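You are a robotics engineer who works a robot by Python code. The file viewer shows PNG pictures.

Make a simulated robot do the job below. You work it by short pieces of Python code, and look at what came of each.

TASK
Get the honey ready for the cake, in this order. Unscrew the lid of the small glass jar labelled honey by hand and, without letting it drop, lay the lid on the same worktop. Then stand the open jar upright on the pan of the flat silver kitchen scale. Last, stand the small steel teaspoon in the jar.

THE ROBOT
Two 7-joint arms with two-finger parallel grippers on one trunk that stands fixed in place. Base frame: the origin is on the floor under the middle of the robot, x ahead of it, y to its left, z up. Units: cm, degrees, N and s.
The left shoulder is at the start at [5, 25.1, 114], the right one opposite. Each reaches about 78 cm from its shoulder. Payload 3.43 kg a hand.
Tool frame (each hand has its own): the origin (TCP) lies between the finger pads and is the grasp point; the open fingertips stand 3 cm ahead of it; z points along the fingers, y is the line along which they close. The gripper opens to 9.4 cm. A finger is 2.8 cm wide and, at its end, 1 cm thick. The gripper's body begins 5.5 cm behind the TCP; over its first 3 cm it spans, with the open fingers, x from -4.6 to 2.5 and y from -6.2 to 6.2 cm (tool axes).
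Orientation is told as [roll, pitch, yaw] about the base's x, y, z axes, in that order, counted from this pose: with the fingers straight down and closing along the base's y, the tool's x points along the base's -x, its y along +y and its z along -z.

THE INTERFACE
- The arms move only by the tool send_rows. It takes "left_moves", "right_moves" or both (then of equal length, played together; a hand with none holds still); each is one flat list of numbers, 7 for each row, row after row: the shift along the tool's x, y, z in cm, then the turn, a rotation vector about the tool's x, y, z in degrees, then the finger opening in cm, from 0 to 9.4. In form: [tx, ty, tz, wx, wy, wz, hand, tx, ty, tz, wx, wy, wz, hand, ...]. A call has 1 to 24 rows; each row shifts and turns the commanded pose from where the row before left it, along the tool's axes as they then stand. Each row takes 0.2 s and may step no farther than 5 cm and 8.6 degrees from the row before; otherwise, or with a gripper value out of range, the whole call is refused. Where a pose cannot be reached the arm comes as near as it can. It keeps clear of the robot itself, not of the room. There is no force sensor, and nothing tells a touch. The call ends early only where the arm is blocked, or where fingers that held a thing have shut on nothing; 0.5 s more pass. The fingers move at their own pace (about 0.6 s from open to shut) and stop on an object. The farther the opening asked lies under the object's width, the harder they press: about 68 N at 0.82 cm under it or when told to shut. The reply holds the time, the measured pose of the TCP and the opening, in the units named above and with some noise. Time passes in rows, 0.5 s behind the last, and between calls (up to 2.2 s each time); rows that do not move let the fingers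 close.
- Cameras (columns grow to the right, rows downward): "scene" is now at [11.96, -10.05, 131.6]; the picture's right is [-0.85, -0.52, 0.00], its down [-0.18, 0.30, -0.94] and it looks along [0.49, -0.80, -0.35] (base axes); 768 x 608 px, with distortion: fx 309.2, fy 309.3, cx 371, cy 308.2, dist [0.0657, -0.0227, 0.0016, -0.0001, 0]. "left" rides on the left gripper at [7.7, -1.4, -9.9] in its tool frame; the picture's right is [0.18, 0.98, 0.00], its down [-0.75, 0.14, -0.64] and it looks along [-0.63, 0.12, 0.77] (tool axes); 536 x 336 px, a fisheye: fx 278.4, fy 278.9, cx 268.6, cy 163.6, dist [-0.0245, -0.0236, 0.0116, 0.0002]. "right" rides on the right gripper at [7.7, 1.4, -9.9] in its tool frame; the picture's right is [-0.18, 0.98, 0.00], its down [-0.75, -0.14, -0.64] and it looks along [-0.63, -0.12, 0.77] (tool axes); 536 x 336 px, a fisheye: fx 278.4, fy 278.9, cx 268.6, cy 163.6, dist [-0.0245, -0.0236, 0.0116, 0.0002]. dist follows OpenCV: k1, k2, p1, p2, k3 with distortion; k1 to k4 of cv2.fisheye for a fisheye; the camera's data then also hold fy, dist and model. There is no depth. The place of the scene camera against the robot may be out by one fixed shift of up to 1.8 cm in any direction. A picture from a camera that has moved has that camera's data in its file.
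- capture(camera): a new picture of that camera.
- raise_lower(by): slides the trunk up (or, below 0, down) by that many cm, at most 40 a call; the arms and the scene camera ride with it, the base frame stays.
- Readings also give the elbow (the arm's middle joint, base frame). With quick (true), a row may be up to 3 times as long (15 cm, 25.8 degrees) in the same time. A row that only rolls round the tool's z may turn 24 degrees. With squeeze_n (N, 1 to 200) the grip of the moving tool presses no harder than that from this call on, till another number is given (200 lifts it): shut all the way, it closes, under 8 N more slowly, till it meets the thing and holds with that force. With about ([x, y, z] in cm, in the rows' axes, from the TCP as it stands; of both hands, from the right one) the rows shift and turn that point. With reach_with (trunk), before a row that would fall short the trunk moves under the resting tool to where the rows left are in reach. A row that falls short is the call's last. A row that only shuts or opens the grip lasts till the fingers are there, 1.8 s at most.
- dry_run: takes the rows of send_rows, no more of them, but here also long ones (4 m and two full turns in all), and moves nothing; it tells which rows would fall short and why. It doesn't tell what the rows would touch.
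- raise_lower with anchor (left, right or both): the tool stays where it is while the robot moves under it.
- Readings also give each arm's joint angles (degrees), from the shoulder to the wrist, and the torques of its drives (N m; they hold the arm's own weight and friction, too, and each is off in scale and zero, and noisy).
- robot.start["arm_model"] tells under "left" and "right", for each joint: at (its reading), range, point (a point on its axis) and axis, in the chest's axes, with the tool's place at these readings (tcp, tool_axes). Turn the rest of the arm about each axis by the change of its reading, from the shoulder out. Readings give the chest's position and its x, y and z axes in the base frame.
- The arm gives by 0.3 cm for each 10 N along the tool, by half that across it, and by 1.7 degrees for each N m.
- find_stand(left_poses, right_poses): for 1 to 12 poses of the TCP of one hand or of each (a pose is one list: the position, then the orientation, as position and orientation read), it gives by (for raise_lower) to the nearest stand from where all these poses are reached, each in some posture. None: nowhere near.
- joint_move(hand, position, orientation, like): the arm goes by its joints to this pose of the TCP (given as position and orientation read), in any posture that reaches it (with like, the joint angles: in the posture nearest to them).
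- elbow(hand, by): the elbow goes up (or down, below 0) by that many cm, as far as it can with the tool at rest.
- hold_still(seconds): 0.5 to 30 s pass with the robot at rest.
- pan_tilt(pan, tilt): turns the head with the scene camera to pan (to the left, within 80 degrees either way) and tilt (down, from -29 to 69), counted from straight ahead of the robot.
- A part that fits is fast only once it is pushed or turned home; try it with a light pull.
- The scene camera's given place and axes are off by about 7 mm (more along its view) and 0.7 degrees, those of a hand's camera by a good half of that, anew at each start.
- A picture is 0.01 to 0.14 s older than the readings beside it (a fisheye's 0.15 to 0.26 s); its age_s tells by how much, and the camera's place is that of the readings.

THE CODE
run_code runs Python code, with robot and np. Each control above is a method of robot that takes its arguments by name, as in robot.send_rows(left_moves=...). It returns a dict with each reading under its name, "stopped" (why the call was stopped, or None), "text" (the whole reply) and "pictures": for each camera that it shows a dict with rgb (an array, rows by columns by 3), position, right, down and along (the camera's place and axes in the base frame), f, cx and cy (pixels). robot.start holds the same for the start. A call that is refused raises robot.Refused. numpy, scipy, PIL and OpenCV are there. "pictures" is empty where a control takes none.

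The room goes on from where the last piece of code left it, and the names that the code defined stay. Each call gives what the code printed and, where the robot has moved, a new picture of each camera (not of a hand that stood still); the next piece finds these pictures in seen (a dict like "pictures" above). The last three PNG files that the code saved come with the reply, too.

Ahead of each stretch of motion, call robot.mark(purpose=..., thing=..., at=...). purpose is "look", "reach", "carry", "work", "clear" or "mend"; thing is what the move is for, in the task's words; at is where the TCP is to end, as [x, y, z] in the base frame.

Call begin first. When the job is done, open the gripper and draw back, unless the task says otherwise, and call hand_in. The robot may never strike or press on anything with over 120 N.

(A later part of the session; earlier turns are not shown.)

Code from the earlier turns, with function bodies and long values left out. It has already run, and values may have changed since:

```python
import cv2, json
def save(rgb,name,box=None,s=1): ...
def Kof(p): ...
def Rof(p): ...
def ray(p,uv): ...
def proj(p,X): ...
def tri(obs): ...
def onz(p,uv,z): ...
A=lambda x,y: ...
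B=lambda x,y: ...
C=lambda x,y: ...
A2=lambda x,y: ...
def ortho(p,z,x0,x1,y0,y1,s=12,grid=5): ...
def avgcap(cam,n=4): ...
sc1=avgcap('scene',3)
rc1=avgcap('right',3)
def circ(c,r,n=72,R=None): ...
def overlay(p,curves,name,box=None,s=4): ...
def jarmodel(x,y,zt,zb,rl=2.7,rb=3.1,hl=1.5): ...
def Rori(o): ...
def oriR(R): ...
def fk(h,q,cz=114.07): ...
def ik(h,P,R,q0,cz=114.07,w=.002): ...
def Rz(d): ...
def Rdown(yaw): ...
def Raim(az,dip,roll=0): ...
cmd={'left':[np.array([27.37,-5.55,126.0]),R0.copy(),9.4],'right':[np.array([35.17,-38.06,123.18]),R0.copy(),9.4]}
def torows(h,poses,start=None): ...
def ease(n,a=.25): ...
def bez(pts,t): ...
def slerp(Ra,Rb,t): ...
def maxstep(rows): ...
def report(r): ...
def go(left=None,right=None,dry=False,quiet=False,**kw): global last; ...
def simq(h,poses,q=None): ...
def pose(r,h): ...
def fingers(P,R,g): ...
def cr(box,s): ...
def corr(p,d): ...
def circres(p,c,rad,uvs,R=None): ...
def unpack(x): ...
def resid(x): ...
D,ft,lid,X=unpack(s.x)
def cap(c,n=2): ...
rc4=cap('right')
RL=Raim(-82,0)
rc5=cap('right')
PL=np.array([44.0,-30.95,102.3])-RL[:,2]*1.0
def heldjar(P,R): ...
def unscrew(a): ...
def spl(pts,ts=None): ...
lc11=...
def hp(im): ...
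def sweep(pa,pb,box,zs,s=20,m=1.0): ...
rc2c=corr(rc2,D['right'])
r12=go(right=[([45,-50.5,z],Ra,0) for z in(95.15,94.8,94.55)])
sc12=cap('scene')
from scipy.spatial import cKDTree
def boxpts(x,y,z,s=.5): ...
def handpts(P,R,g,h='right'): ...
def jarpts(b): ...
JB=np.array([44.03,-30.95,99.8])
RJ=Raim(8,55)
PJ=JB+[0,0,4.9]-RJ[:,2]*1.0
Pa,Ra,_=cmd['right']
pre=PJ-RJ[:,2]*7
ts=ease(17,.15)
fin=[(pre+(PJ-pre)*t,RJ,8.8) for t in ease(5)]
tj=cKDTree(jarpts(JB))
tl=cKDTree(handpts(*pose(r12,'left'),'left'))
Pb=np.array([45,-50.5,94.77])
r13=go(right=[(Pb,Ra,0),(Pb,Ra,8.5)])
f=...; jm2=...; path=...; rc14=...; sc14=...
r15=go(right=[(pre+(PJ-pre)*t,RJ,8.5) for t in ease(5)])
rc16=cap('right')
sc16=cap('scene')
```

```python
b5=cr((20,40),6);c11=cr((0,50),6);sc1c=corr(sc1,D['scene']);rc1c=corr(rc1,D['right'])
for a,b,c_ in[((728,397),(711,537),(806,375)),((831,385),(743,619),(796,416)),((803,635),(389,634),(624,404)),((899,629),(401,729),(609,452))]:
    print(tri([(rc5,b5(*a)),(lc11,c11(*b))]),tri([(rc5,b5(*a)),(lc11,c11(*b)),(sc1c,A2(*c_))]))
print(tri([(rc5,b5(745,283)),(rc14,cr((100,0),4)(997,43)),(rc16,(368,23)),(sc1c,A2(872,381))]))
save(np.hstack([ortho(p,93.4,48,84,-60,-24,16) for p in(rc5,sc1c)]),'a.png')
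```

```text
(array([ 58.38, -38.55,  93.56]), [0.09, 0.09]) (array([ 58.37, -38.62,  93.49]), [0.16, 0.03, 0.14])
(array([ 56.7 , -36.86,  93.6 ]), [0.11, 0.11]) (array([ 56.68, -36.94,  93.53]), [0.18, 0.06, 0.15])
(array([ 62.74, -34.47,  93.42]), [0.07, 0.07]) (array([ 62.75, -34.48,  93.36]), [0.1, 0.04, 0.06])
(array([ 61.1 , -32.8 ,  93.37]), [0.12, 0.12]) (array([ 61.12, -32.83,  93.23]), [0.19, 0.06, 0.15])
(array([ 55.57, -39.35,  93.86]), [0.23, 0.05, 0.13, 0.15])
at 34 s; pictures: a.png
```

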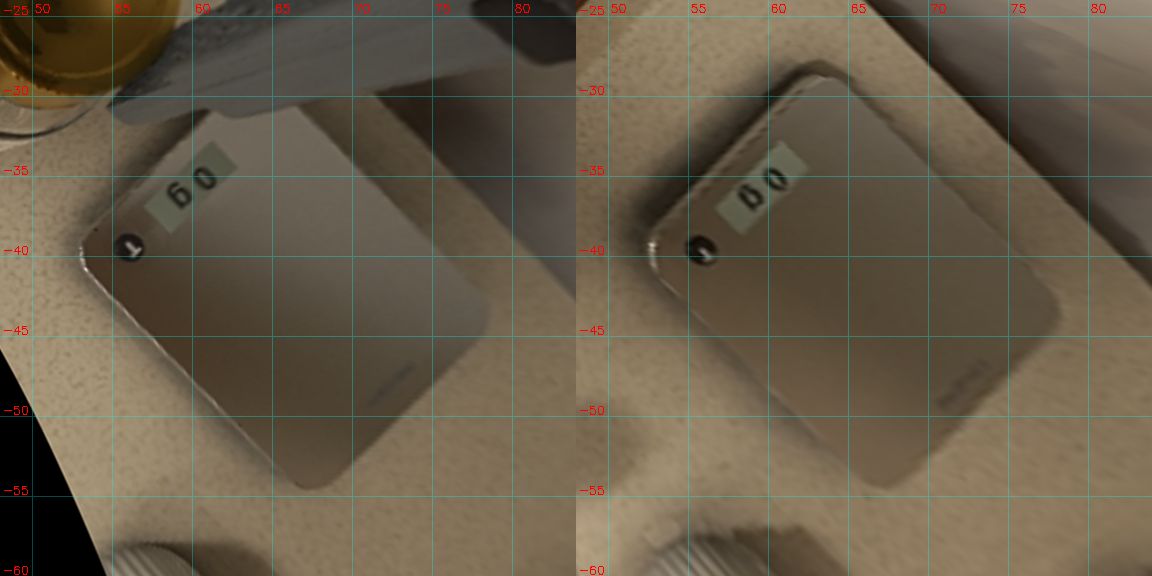

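```python
SB=np.array([66.4,-42.3,93.45]);RS=Raim(-12,55);PS=SB+[0,0,4.85]-RS[:,2]*1.0
f=spl([PJ,PJ+[9,-5.5,.3],PS+[-3,1.2,5],PS+[0,0,.8]])
n=13
rp=[(PJ,RJ,0)]*3+[(f(t),slerp(RJ,RS,t),0) for t in ease(n,.25)]
lb=[(PL-RL[:,2]*12*t,RL,9.4) for t in ease(6)];lb+=lb[-1:]*(len(rp)-len(lb))
rr=go(left=lb,right=rp,dry=True)
if 'every row is in reach' in rr['text']:
    robot.mark(purpose='clear',thing='honey jar (left hand lets go)',at=list(PL))
    r17=go(left=[(PL,RL,9.4)])
    if r17['left_grip_width']>9 and r17['right_grip_width']>6.5:
        robot.mark(purpose='carry',thing='open honey jar, onto the pan of the kitchen scale',at=list(PS))
        r18=go(left=lb,right=rp)
        rc18=cap('right');sc18=cap('scene');lc18=cap('left')
        def jarm(b): return [circ(b+[0,0,9.2],2.6),circ(b+[0,0,5.9],3.52),circ(b+[0,0,.5],3.52),circ(b,3.05)]
        m=jarm(SB+[0,0,.8])
        overlay(sc18,m,'a.png',(160,300,300,440),7);overlay(lc18,m,'b.png',(20,0,220,150),6)
```

```text
{'left_moves': (16, np.float64(2.42), np.float64(0.0)), 'right_moves': (16, np.float64(2.74), np.float64(1.87))}
every row is in reach
t 34.6 stopped None chest [0.07, -0.12, 114.04]
left [43.95, -30.0, 102.37] [114.4, 89.6, -147.7] grip 9.39 err [ 0.09 -0.04  0.07] [-0.21  0.34 -0.1 ] 
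   q [61.0, -15.5, -73.6, 60.4, -59.2, 13.2, -66.3] tau [11.5, -4.74, 5.82, 3.33, 0.16, -0.38, -0.15] elbow [29.74, 15.41, 101.04]
right [43.35, -30.98, 105.35] [0.0, 34.8, -171.9] grip 6.93 err [-0.11  0.05 -0.17] [-0.03  0.2   0.1 ] 
   q [-29.1, 110.4, 37.2, 127.5, -97.3, 58.8, 48.0] tau [7.71, 6.02, 6.44, -1.91, -0.52, -0.43, -0.02] elbow [11.92, -52.46, 123.22]
t 38.3 stopped None chest [-0.01, 0.02, 113.92]
left [42.32, -18.02, 102.23] [87.8, 89.9, -174.1] grip 9.39 err [ 0.13  0.06 -0.07] [-0.01  0.1   0.1 ] 
   q [65.2, 10.6, -82.9, 91.0, -58.5, 4.3, -55.6] tau [11.45, -2.26, 7.69, 2.37, 0.04, -0.5, -0.1] elbow [32.12, 28.65, 101.78]
right [65.72, -42.16, 99.83] [-0.2, 35.0, 167.9] grip 6.93 err [-0.12  0.02 -0.09] [ 0.16 -0.03  0.01] 
   q [-65.9, 140.1, 43.6, 61.9, -76.5, 42.5, 31.8] tau [15.33, 2.29, 5.06, -3.04, -0.41, -0.73, 0.02] elbow [27.06, -43.0, 122.25]
at 38 s; pictures: scene, right, left, a.png, b.png
```

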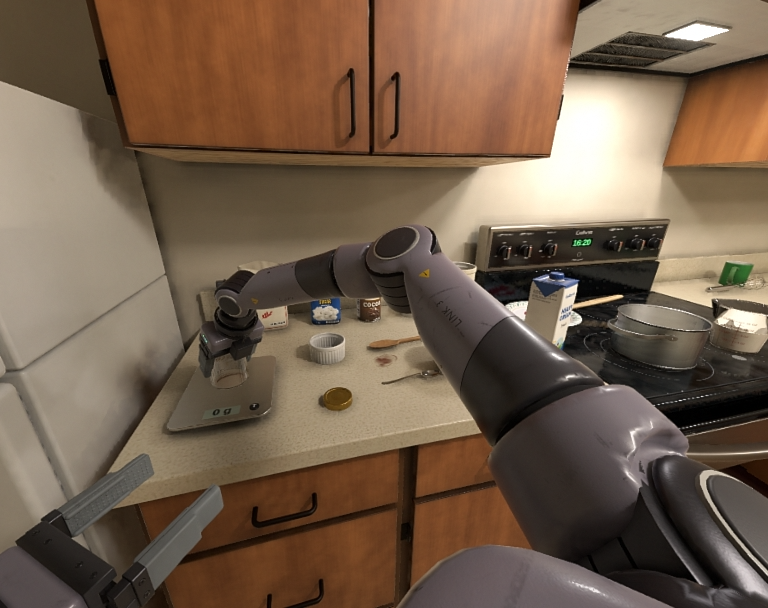

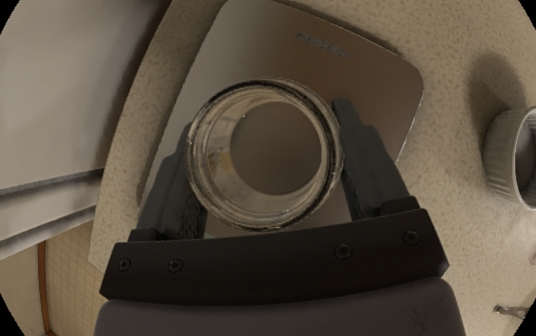

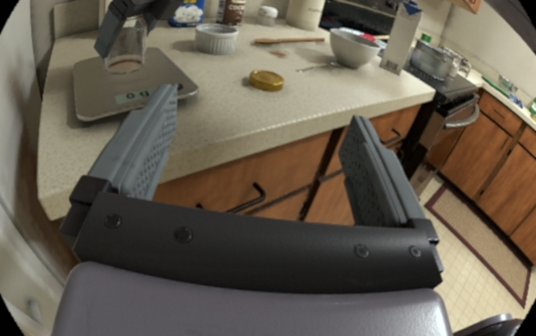

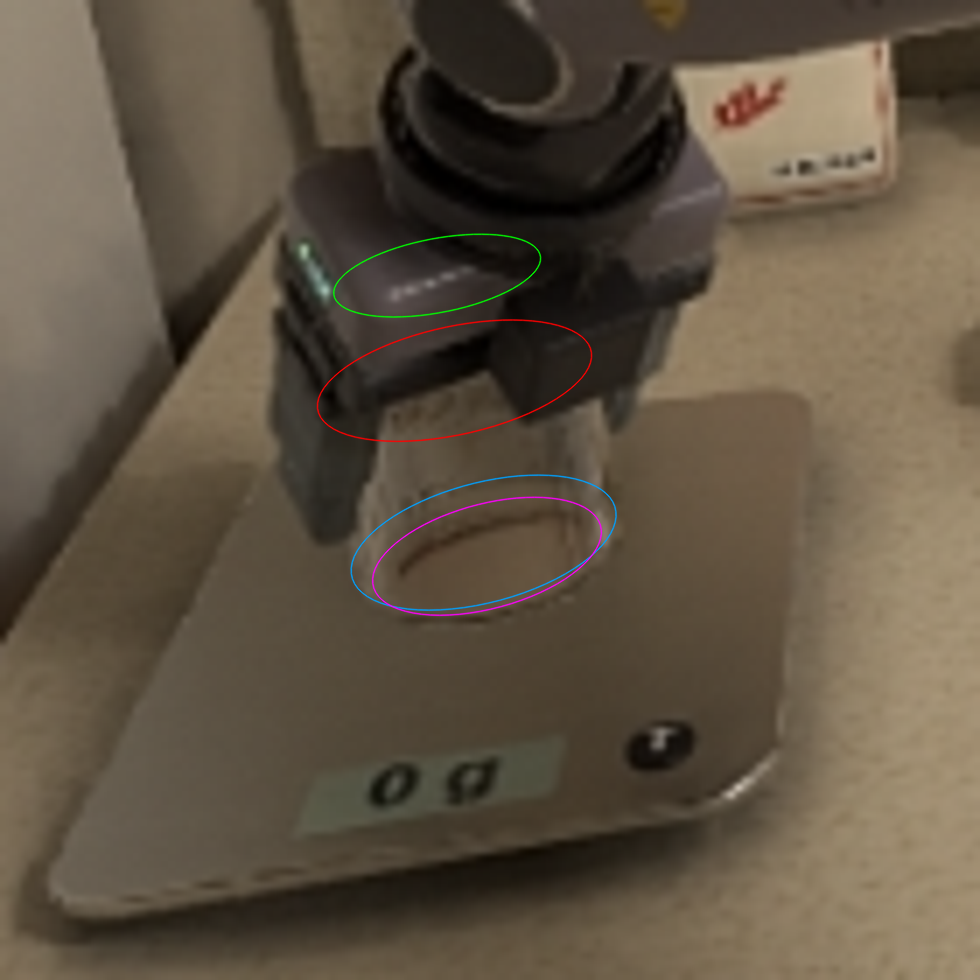

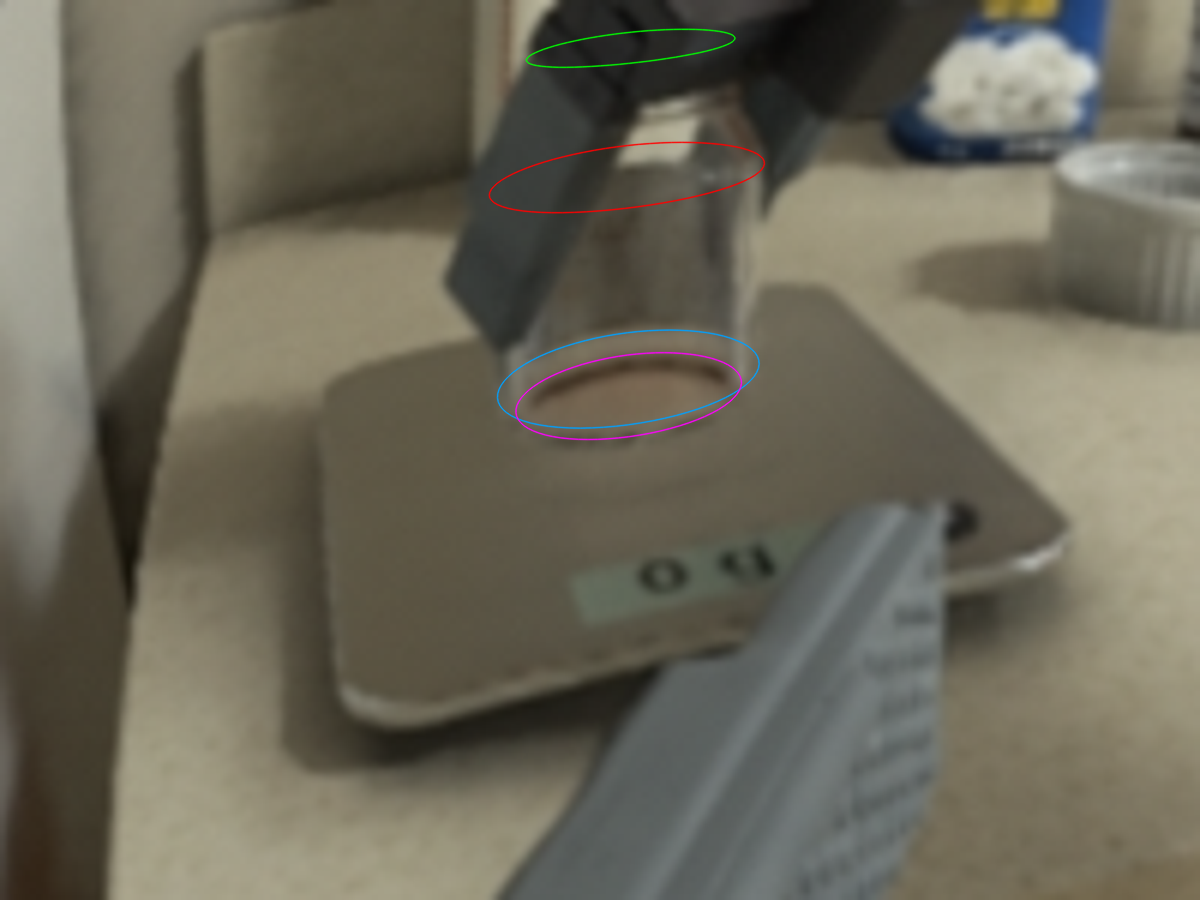

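```python
r19=go(right=[(PS+[0,0,d],RS,0) for d in(.45,.15,-.05)])
sc19=cap('scene');overlay(sc19,jarm(SB),'a.png',(160,300,300,440),7)
```

```text
t 39.0 stopped None chest [-0.1, 0.03, 114.0]
left [42.27, -18.01, 102.26] [100.9, 89.9, -161.3] grip 9.39 err [ 0.08  0.07 -0.04] [-0.03  0.09 -0.2 ] 
   q [65.2, 10.6, -82.9, 91.0, -58.5, 4.3, -55.6] tau [11.65, -2.08, 7.28, 2.65, 0.03, -0.55, -0.13] elbow [32.12, 28.65, 101.78]
right [65.84, -42.23, 99.31] [-0.2, 35.0, 167.9] grip 6.93 err [ 0.   -0.05  0.24] [ 0.16 -0.03  0.01] 
   q [-66.5, 140.3, 43.3, 61.8, -76.8, 41.5, 32.2] tau [11.73, 3.04, 3.79, -2.51, -0.11, -0.44, 0.12] elbow [27.19, -43.08, 122.15]
at 39 s; pictures: scene, right, left, a.png
```

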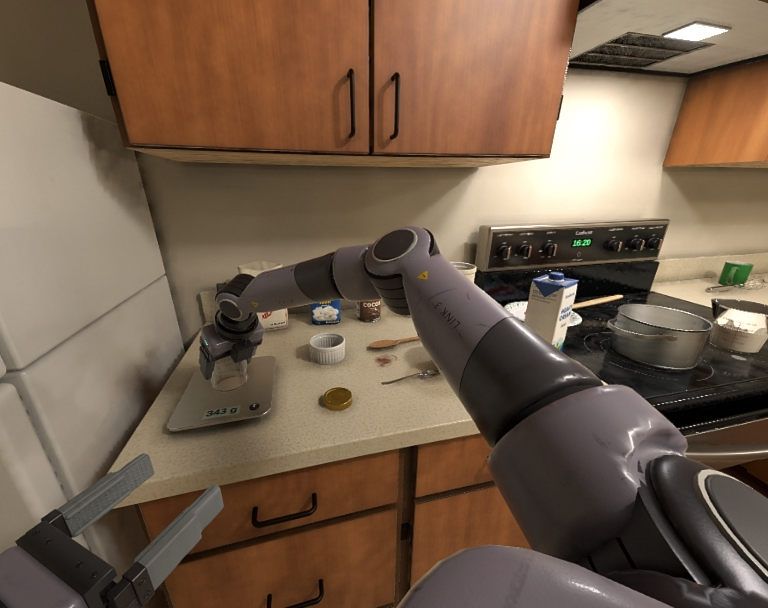

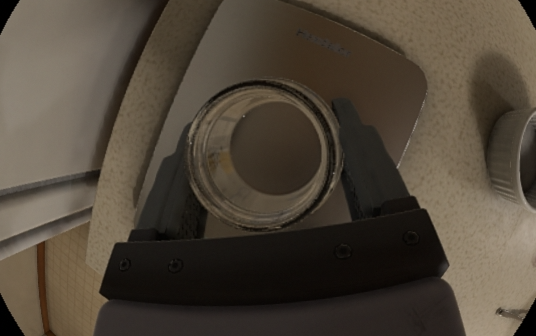

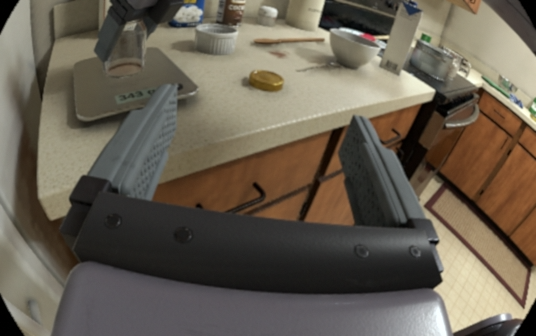

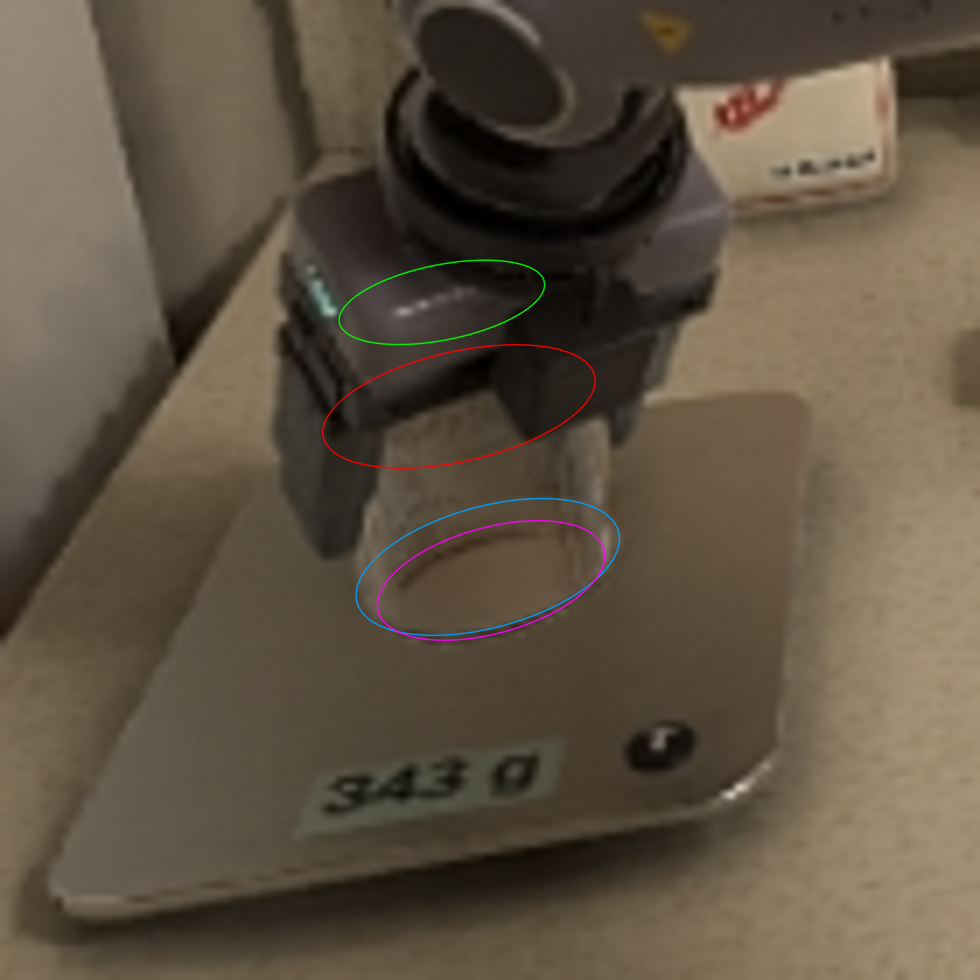

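```python
save(np.vstack([np.hstack([ortho(p,92.1,27,44,-74,-57,36,2) for p in ps]) for ps in((rc2c,rc4),(rc14,sc14))]),'a.png')
save((sc14['rgb']+sc16['rgb'])/2,'b.png',(372,355,452,395),16)
save(rc14['rgb'],'c.png',(470,130,536,220),12)
```

```text
at 39 s; pictures: a.png, b.png, c.png
```

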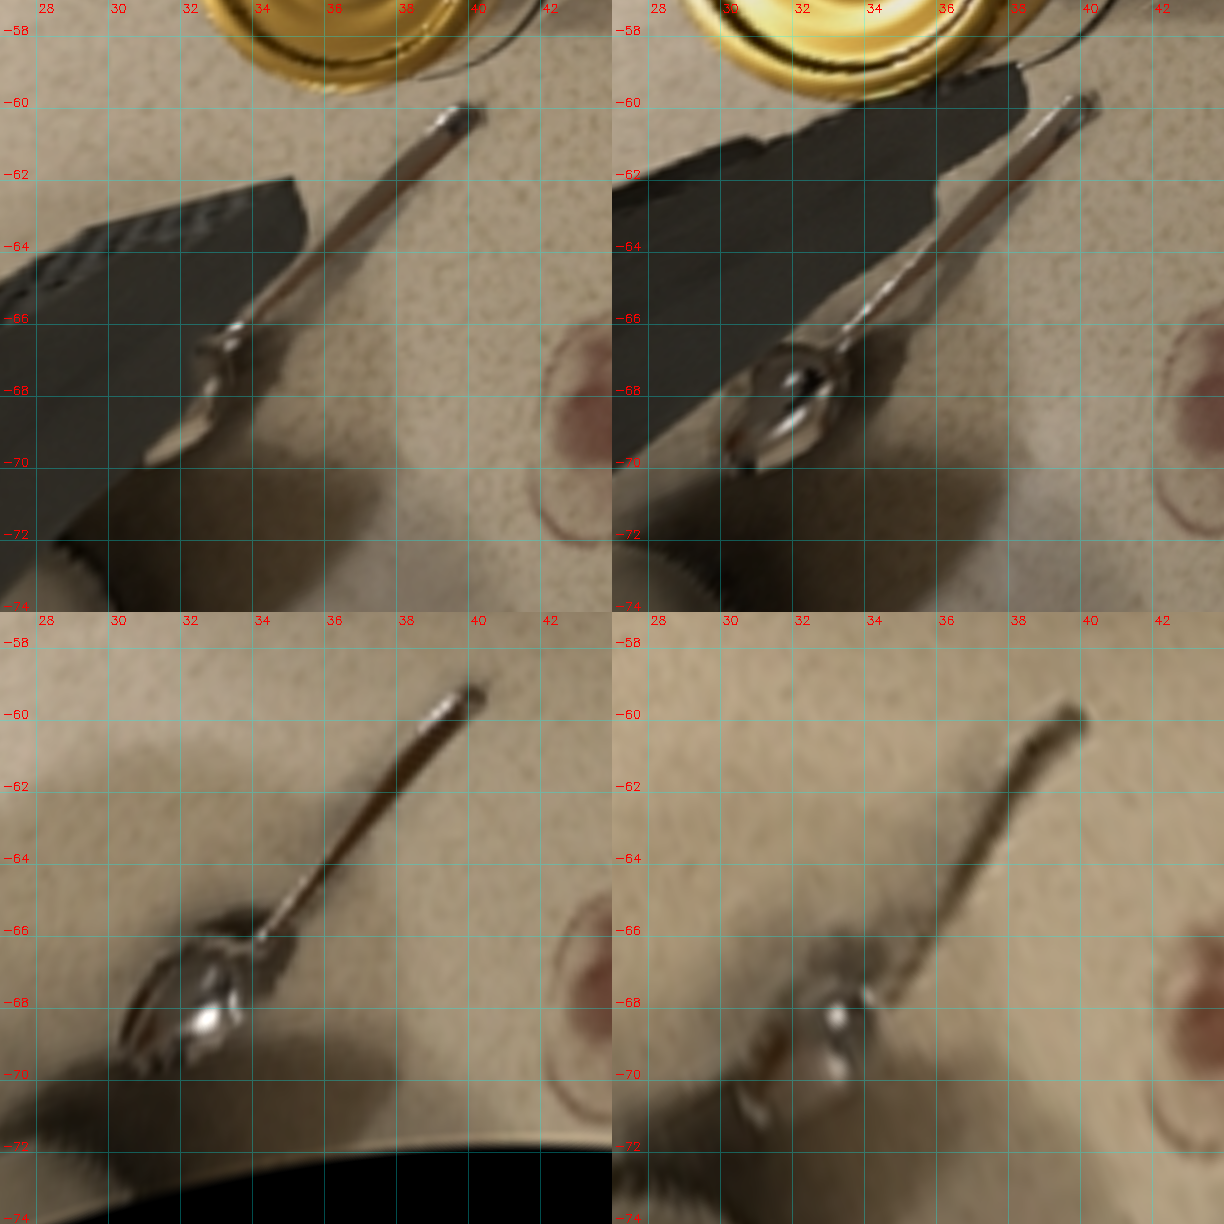

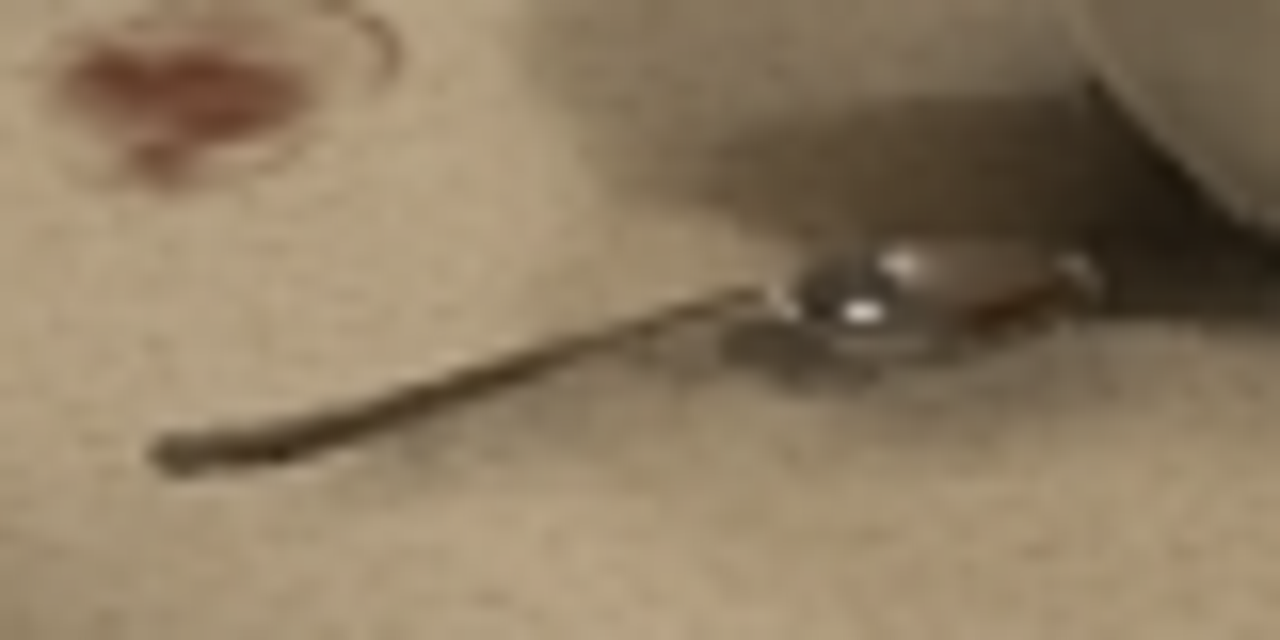

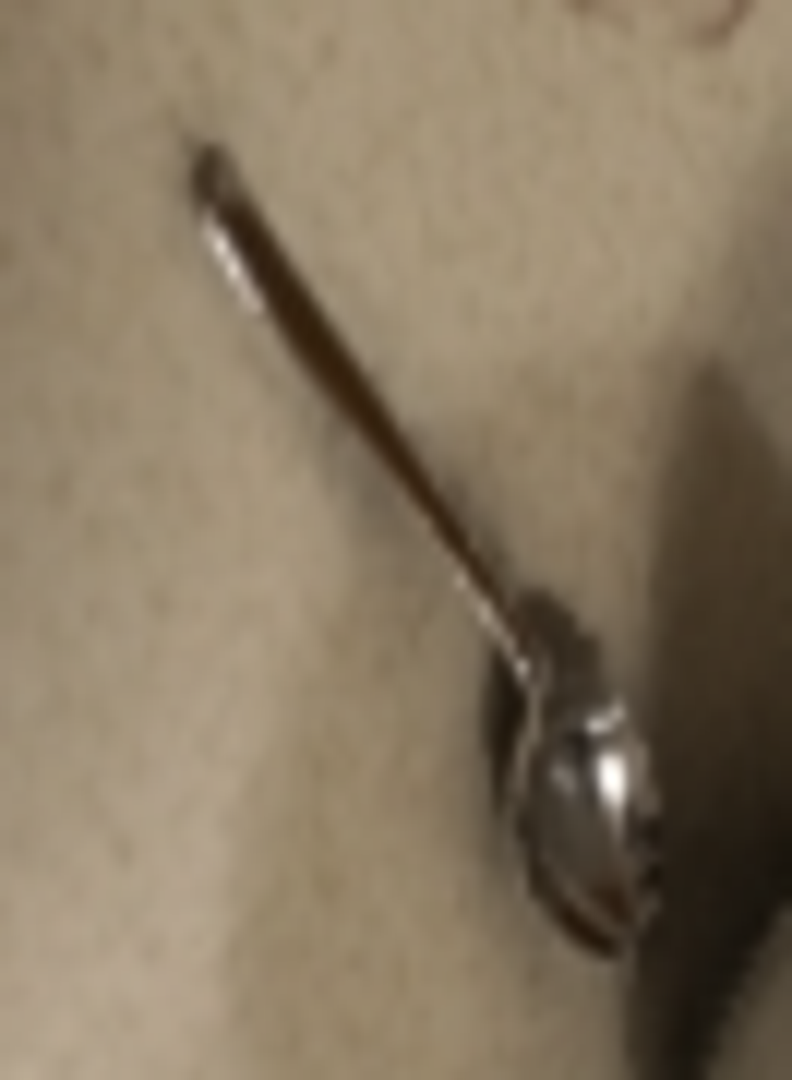

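```python
Pa=cmd['right'][0];RG=Rdown(-134.5);SP=np.array([38.8,-61.2,97.8])
f=spl([Pa,Pa-RS[:,2]*4,Pa-RS[:,2]*8,[55,-44,108.5],[44,-56,105],[39.3,-60.8,100.5],SP])
path=[(f(t),slerp(RS,RG,np.clip((t-.18)/.77,0,1)),float(np.interp(t,[0,.35,.8,1],[9,9,3,3]))) for t in ease(18,.2)]
JS=SB+[0,0,.15]
tj=cKDTree(jarpts(JS));tl=cKDTree(handpts(*pose(r19,'left'),'left'))
print(np.array([[tj.query(handpts(*p))[0].min(),tl.query(handpts(*p))[0].min()] for p in path]).T)
rr=go(right=path,dry=True)
if 'every row is in reach' in rr['text'] and min(tj.query(handpts(*p))[0].min() for p in path)>.8:
    robot.mark(purpose='clear',thing='open honey jar',at=list(Pa))
    r20=go(right=[(Pa,RS,9)])
    if r20['right_grip_width']>8.5:
        rc20=cap('right',1)
        robot.mark(purpose='reach',thing='small steel teaspoon',at=[38.8,-61.2,94.8])
        r21=go(right=path)
        rc21=cap('right');sc21=cap('scene');lc21=cap('left')
        save(ortho(rc21,92.0,29,45,-71,-55,64,1),'a.png')
        overlay(rc21,fingers(*pose(r21,'right'))+fingers(np.array([38.8,-61.2,94.8]),RG,3),'b.png',(170,30,370,240),5)
        overlay(sc21,jarm(JS),'c.png',(160,300,300,440),7)
```

```text
[[ 0.95  0.95  1.5   2.21  3.67  5.56  7.5   9.41 11.6  14.09 16.48 17.96 18.51 19.27 19.81 19.63 19.58 19.53]
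 [17.75 17.43 17.21 17.22 17.36 18.27 19.22 20.84 22.91 24.84 26.62 27.92 29.27 30.8  32.29 32.42 32.32 32.27]]
{'right_moves': (18, np.float64(3.05), np.float64(5.61))}
every row is in reach
t 39.9 stopped None chest [-0.08, 0.02, 113.98]
left [42.28, -18.02, 102.24] [94.6, 89.9, -167.2] grip 9.39 err [ 0.09  0.06 -0.06] [-0.02  0.1   0.2 ] 
   q [65.2, 10.6, -82.9, 91.0, -58.5, 4.3, -55.6] tau [12.8, -1.45, 7.03, 2.16, 0.04, -0.61, -0.07] elbow [32.12, 28.65, 101.78]
right [65.9, -42.17, 98.87] [-0.1, 35.2, 168.0] grip 8.98 err [ 0.06  0.01 -0.2 ] [ 0.04 -0.21  0.06] 
   q [-66.7, 140.3, 43.0, 62.0, -77.2, 41.0, 32.8] tau [13.78, 2.33, 4.51, -3.12, -0.18, -0.38, 0.01] elbow [27.35, -43.16, 121.97]
t 43.9 stopped None chest [0.04, 0.05, 113.84]
left [42.3, -18.03, 102.24] [88.3, 89.9, -173.7] grip 9.39 err [ 0.11  0.05 -0.06] [-0.01  0.1   0.  ] 
   q [65.4, 10.6, -83.0, 91.0, -58.4, 4.3, -55.6] tau [11.82, -1.65, 7.1, 2.71, 0.06, -0.6, -0.11] elbow [32.12, 28.65, 101.78]
right [38.66, -61.1, 97.83] [-0.2, -0.1, -134.4] grip 2.99 err [-0.14  0.1   0.03] [0.07 0.21 0.1 ] 
   q [-36.4, 102.5, 28.8, 73.4, -78.0, 85.3, -56.0] tau [6.54, 10.41, 5.61, -1.43, 0.08, -0.04, -0.03] elbow [10.75, -54.0, 118.91]
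at 44 s; pictures: scene, right, left, a.png, b.png, c.png
```

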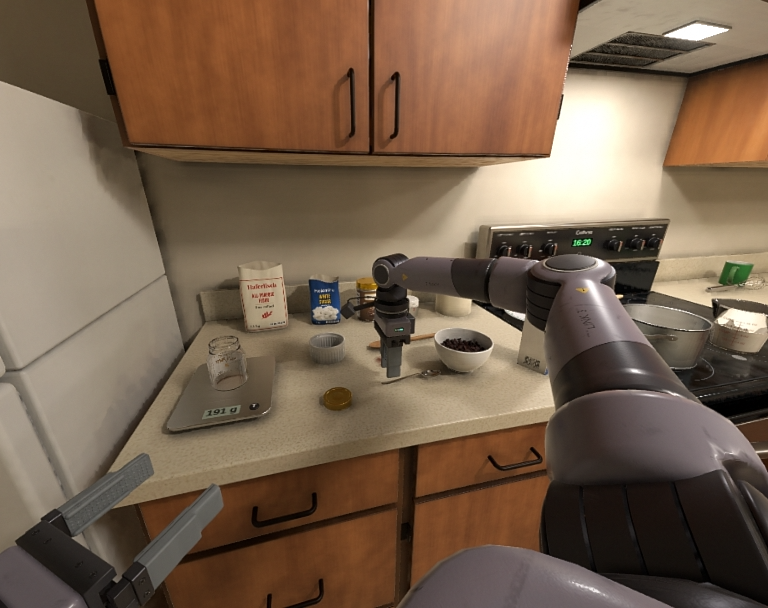

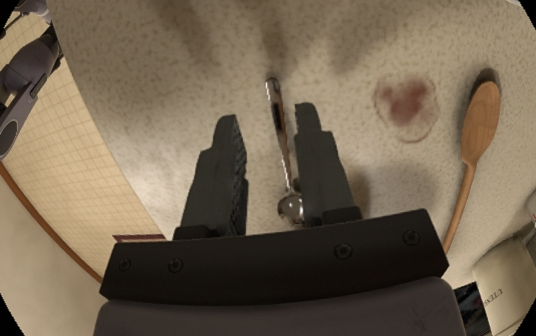

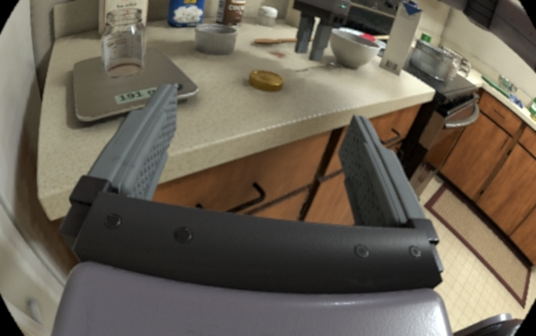

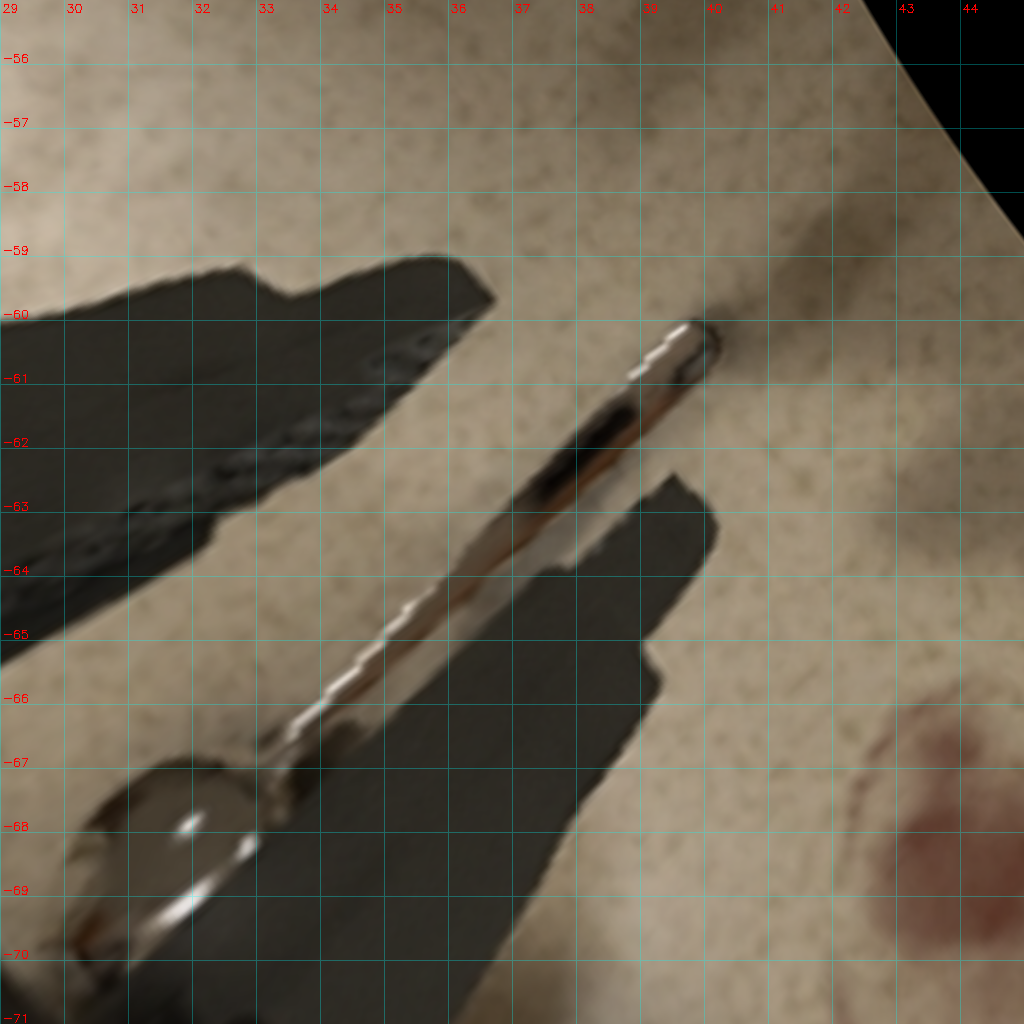

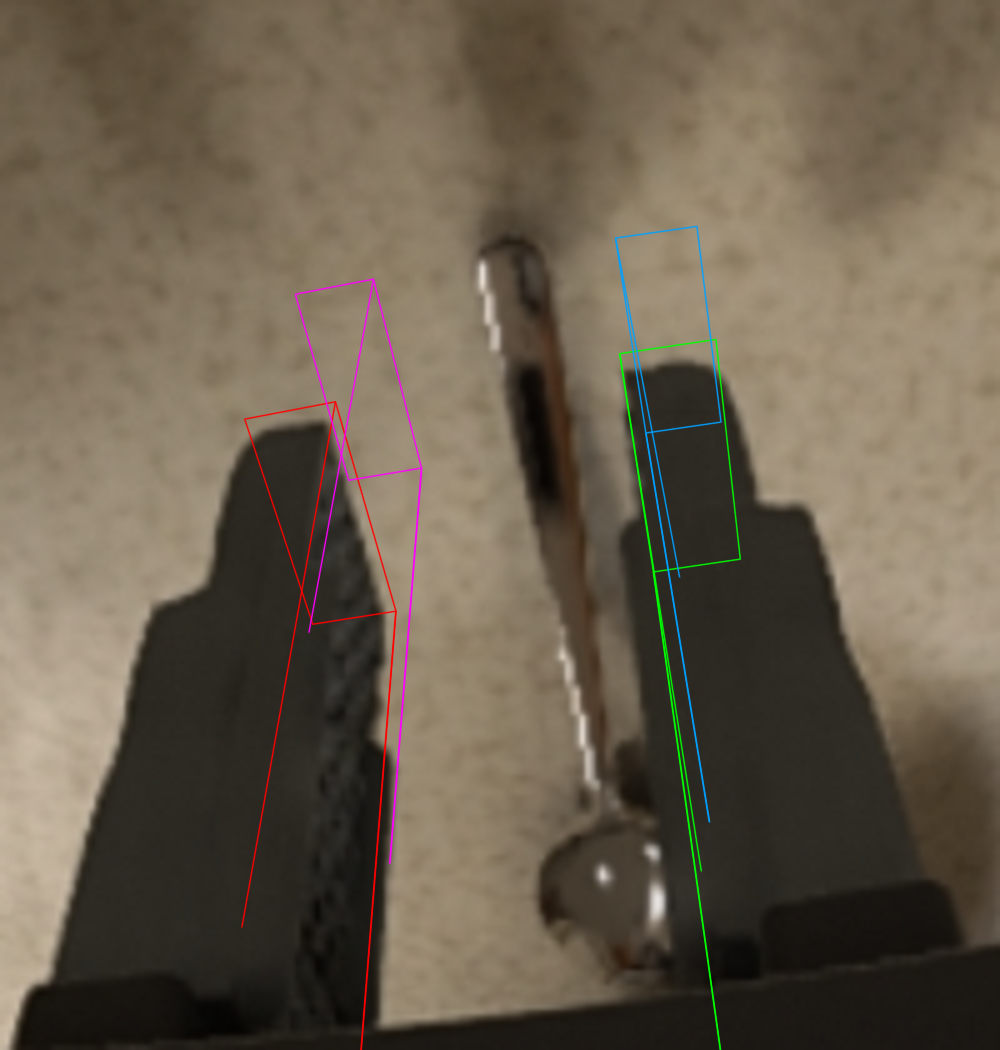

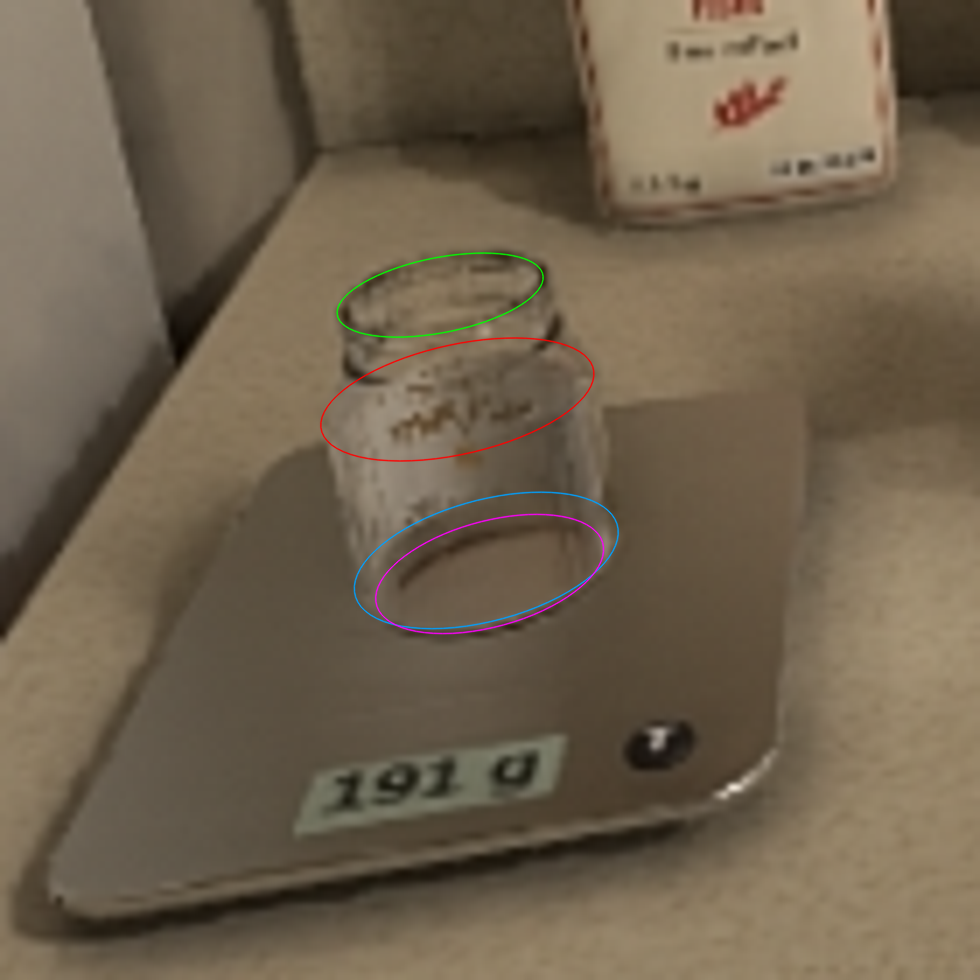

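```python
GS=np.array([38.78,-61.58,94.6]);Pa=cmd['right'][0]
r22=go(right=[(bez([Pa,GS+[0,0,1.5],GS],t),RG,2.2) for t in(.3,.6,.83,.94,1)])
rc22=cap('right');sc22=cap('scene')
overlay(rc22,fingers(*pose(r22,'right')),'b.png',(170,30,370,240),5)
overlay(sc22,[],'c.png',(365,335,455,400),12)
```

```text
t 45.2 stopped None chest [-0.04, -0.08, 114.02]
left [42.3, -18.02, 102.23] [90.4, 89.9, -171.4] grip 9.39 err [ 0.11  0.06 -0.07] [-0.01  0.1   0.2 ] 
   q [64.9, 10.5, -82.7, 90.9, -58.6, 4.5, -55.8] tau [12.49, -1.87, 7.32, 2.35, 0.05, -0.61, -0.02] elbow [31.73, 28.88, 101.74]
right [38.68, -61.43, 94.51] [-0.2, -0.1, -134.5] grip 2.2 err [-0.1   0.15 -0.09] [ 0.07  0.21 -0.  ] 
   q [-44.1, 101.8, 31.7, 72.4, -77.9, 80.4, -56.9] tau [7.0, 8.91, 5.43, -1.1, 0.03, -0.01, -0.03] elbow [11.33, -54.12, 117.88]
at 45 s; pictures: scene, right, b.png, c.png
```

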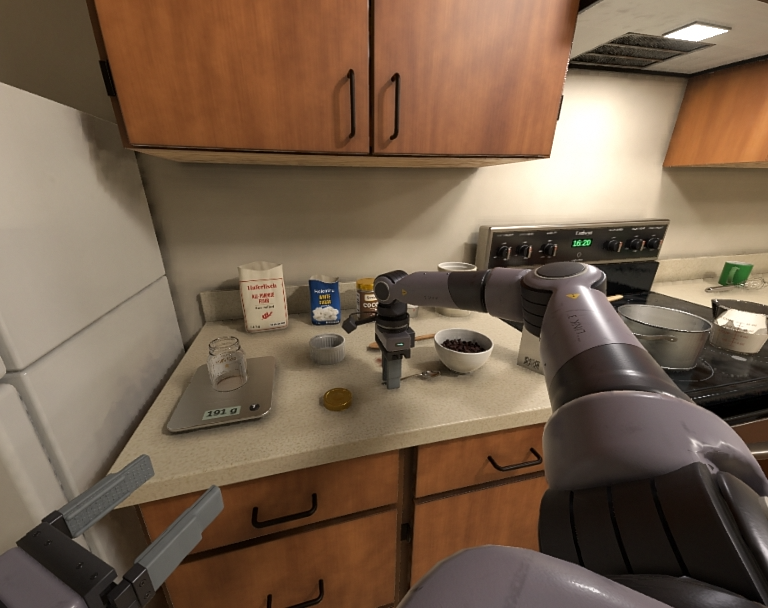

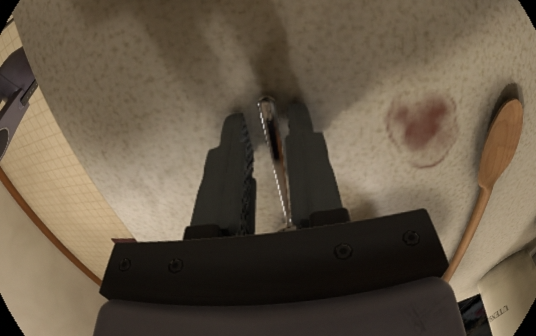

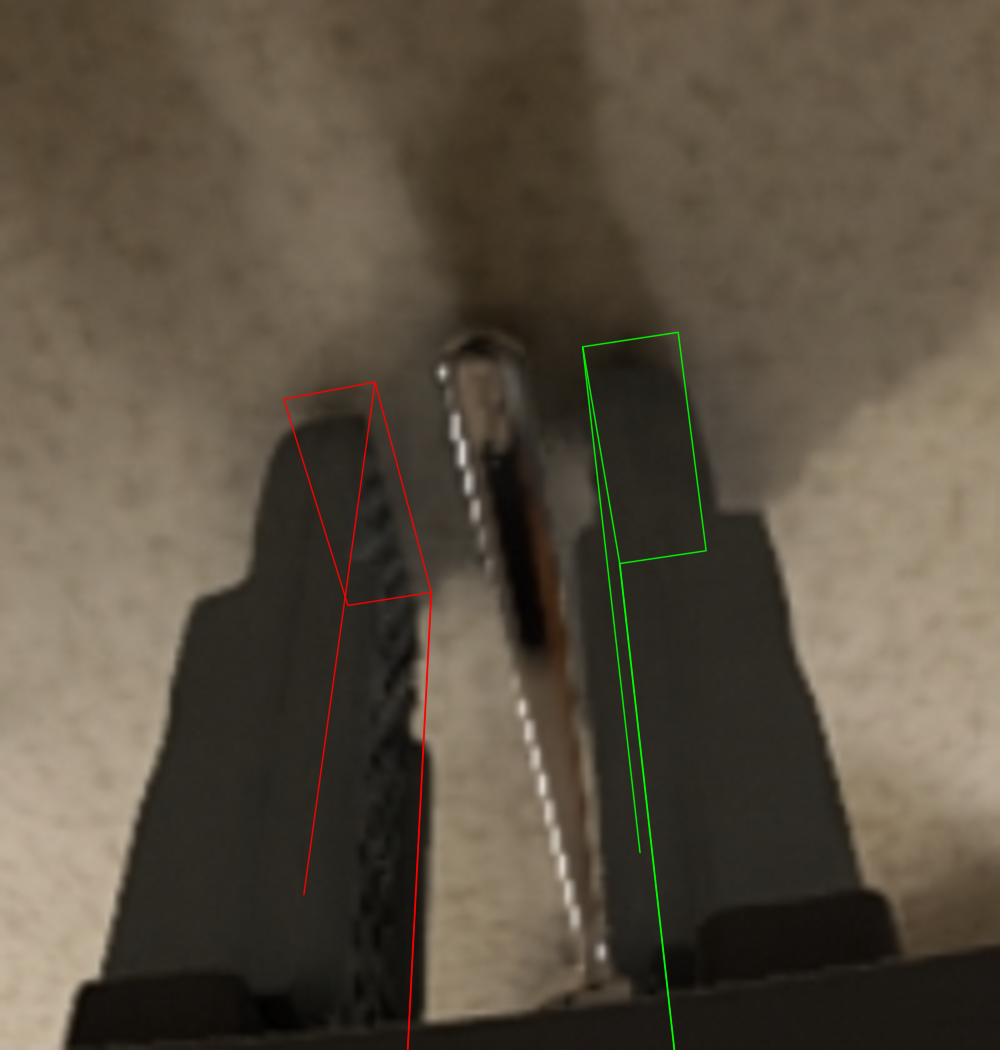

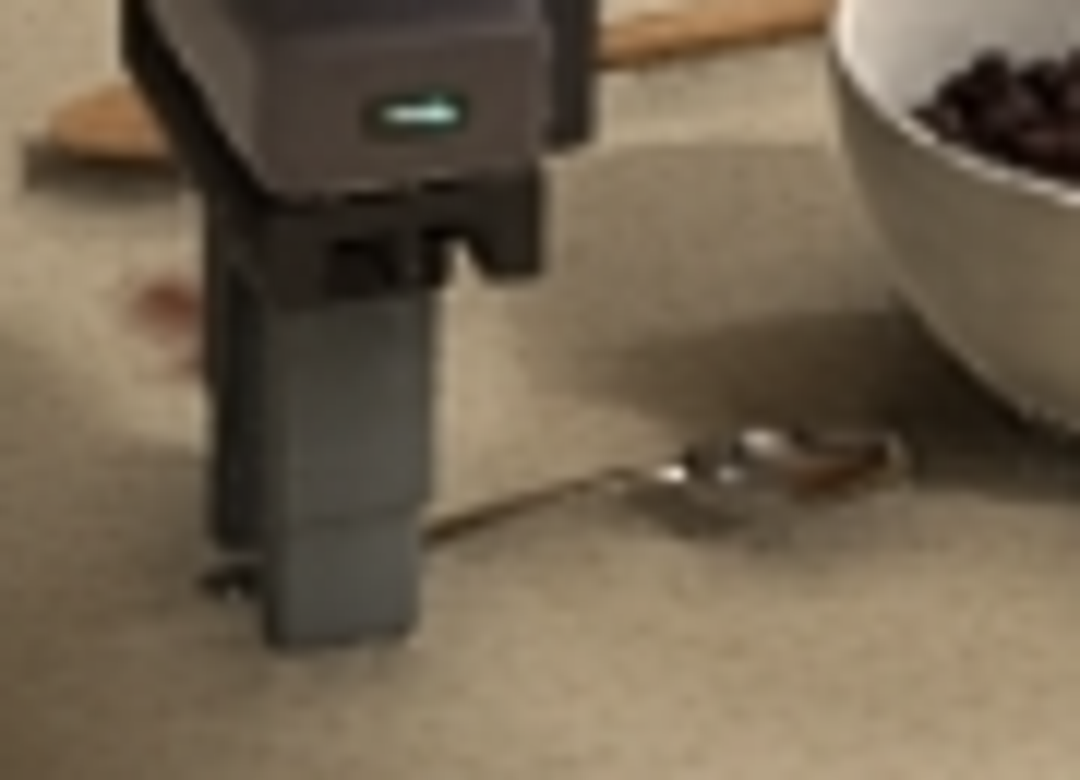

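```python
GS=GS+[0,0,-.25]
r23=go(right=[(GS,RG,2.2)])
rc23=cap('right');sc23=cap('scene')
overlay(sc23,[],'c.png',(365,335,455,400),12)
def shift(pa,pb,box,m=8):
    x0,y0,x1,y1=box;s=5
    a=cv2.resize(pa['rgb'][y0:y1,x0:x1].mean(2).astype(np.float32),None,fx=s,fy=s,interpolation=cv2.INTER_CUBIC)
    b=cv2.resize(pb['rgb'][y0-m:y1+m,x0-m:x1+m].mean(2).astype(np.float32),None,fx=s,fy=s,interpolation=cv2.INTER_CUBIC)
    c=cv2.matchTemplate(b,a,cv2.TM_CCOEFF_NORMED);j,i=np.unravel_index(c.argmax(),c.shape);return round(i/s-m,2),round(j/s-m,2),round(float(c.max()),2)
for bx in[(390,90,460,165),(90,90,160,160)]:
    uv=((bx[0]+bx[2])/2,(bx[1]+bx[3])/2);X_=onz(rc22,uv,91.7)
    print(shift(rc22,rc23,bx),proj(rc22,X_+[0,0,.25])-uv)
```

```text
t 45.6 stopped None chest [-0.08, -0.05, 114.03]
left [42.27, -18.0, 102.28] [108.3, 89.9, -153.6] grip 9.39 err [ 0.08  0.08 -0.02] [-0.04  0.09  0.1 ] 
   q [64.9, 10.5, -82.7, 90.9, -58.6, 4.5, -55.8] tau [11.45, -1.96, 7.05, 2.66, -0.02, -0.57, -0.12] elbow [31.83, 28.7, 101.63]
right [38.72, -61.58, 94.5] [-0.1, 0.0, -134.4] grip 2.22 err [-0.06  0.    0.15] [0.07 0.07 0.1 ] 
   q [-44.3, 101.8, 31.6, 72.3, -77.8, 80.1, -56.9] tau [5.13, 8.65, 4.13, -0.48, 0.24, -0.19, -0.04] elbow [11.33, -54.12, 117.88]
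(np.float64(0.0), np.float64(0.0), 1.0) [1.7  2.29]
(np.float64(-0.2), np.float64(0.0), 1.0) [-1.65  2.31]
at 46 s; pictures: scene, left, c.png
```

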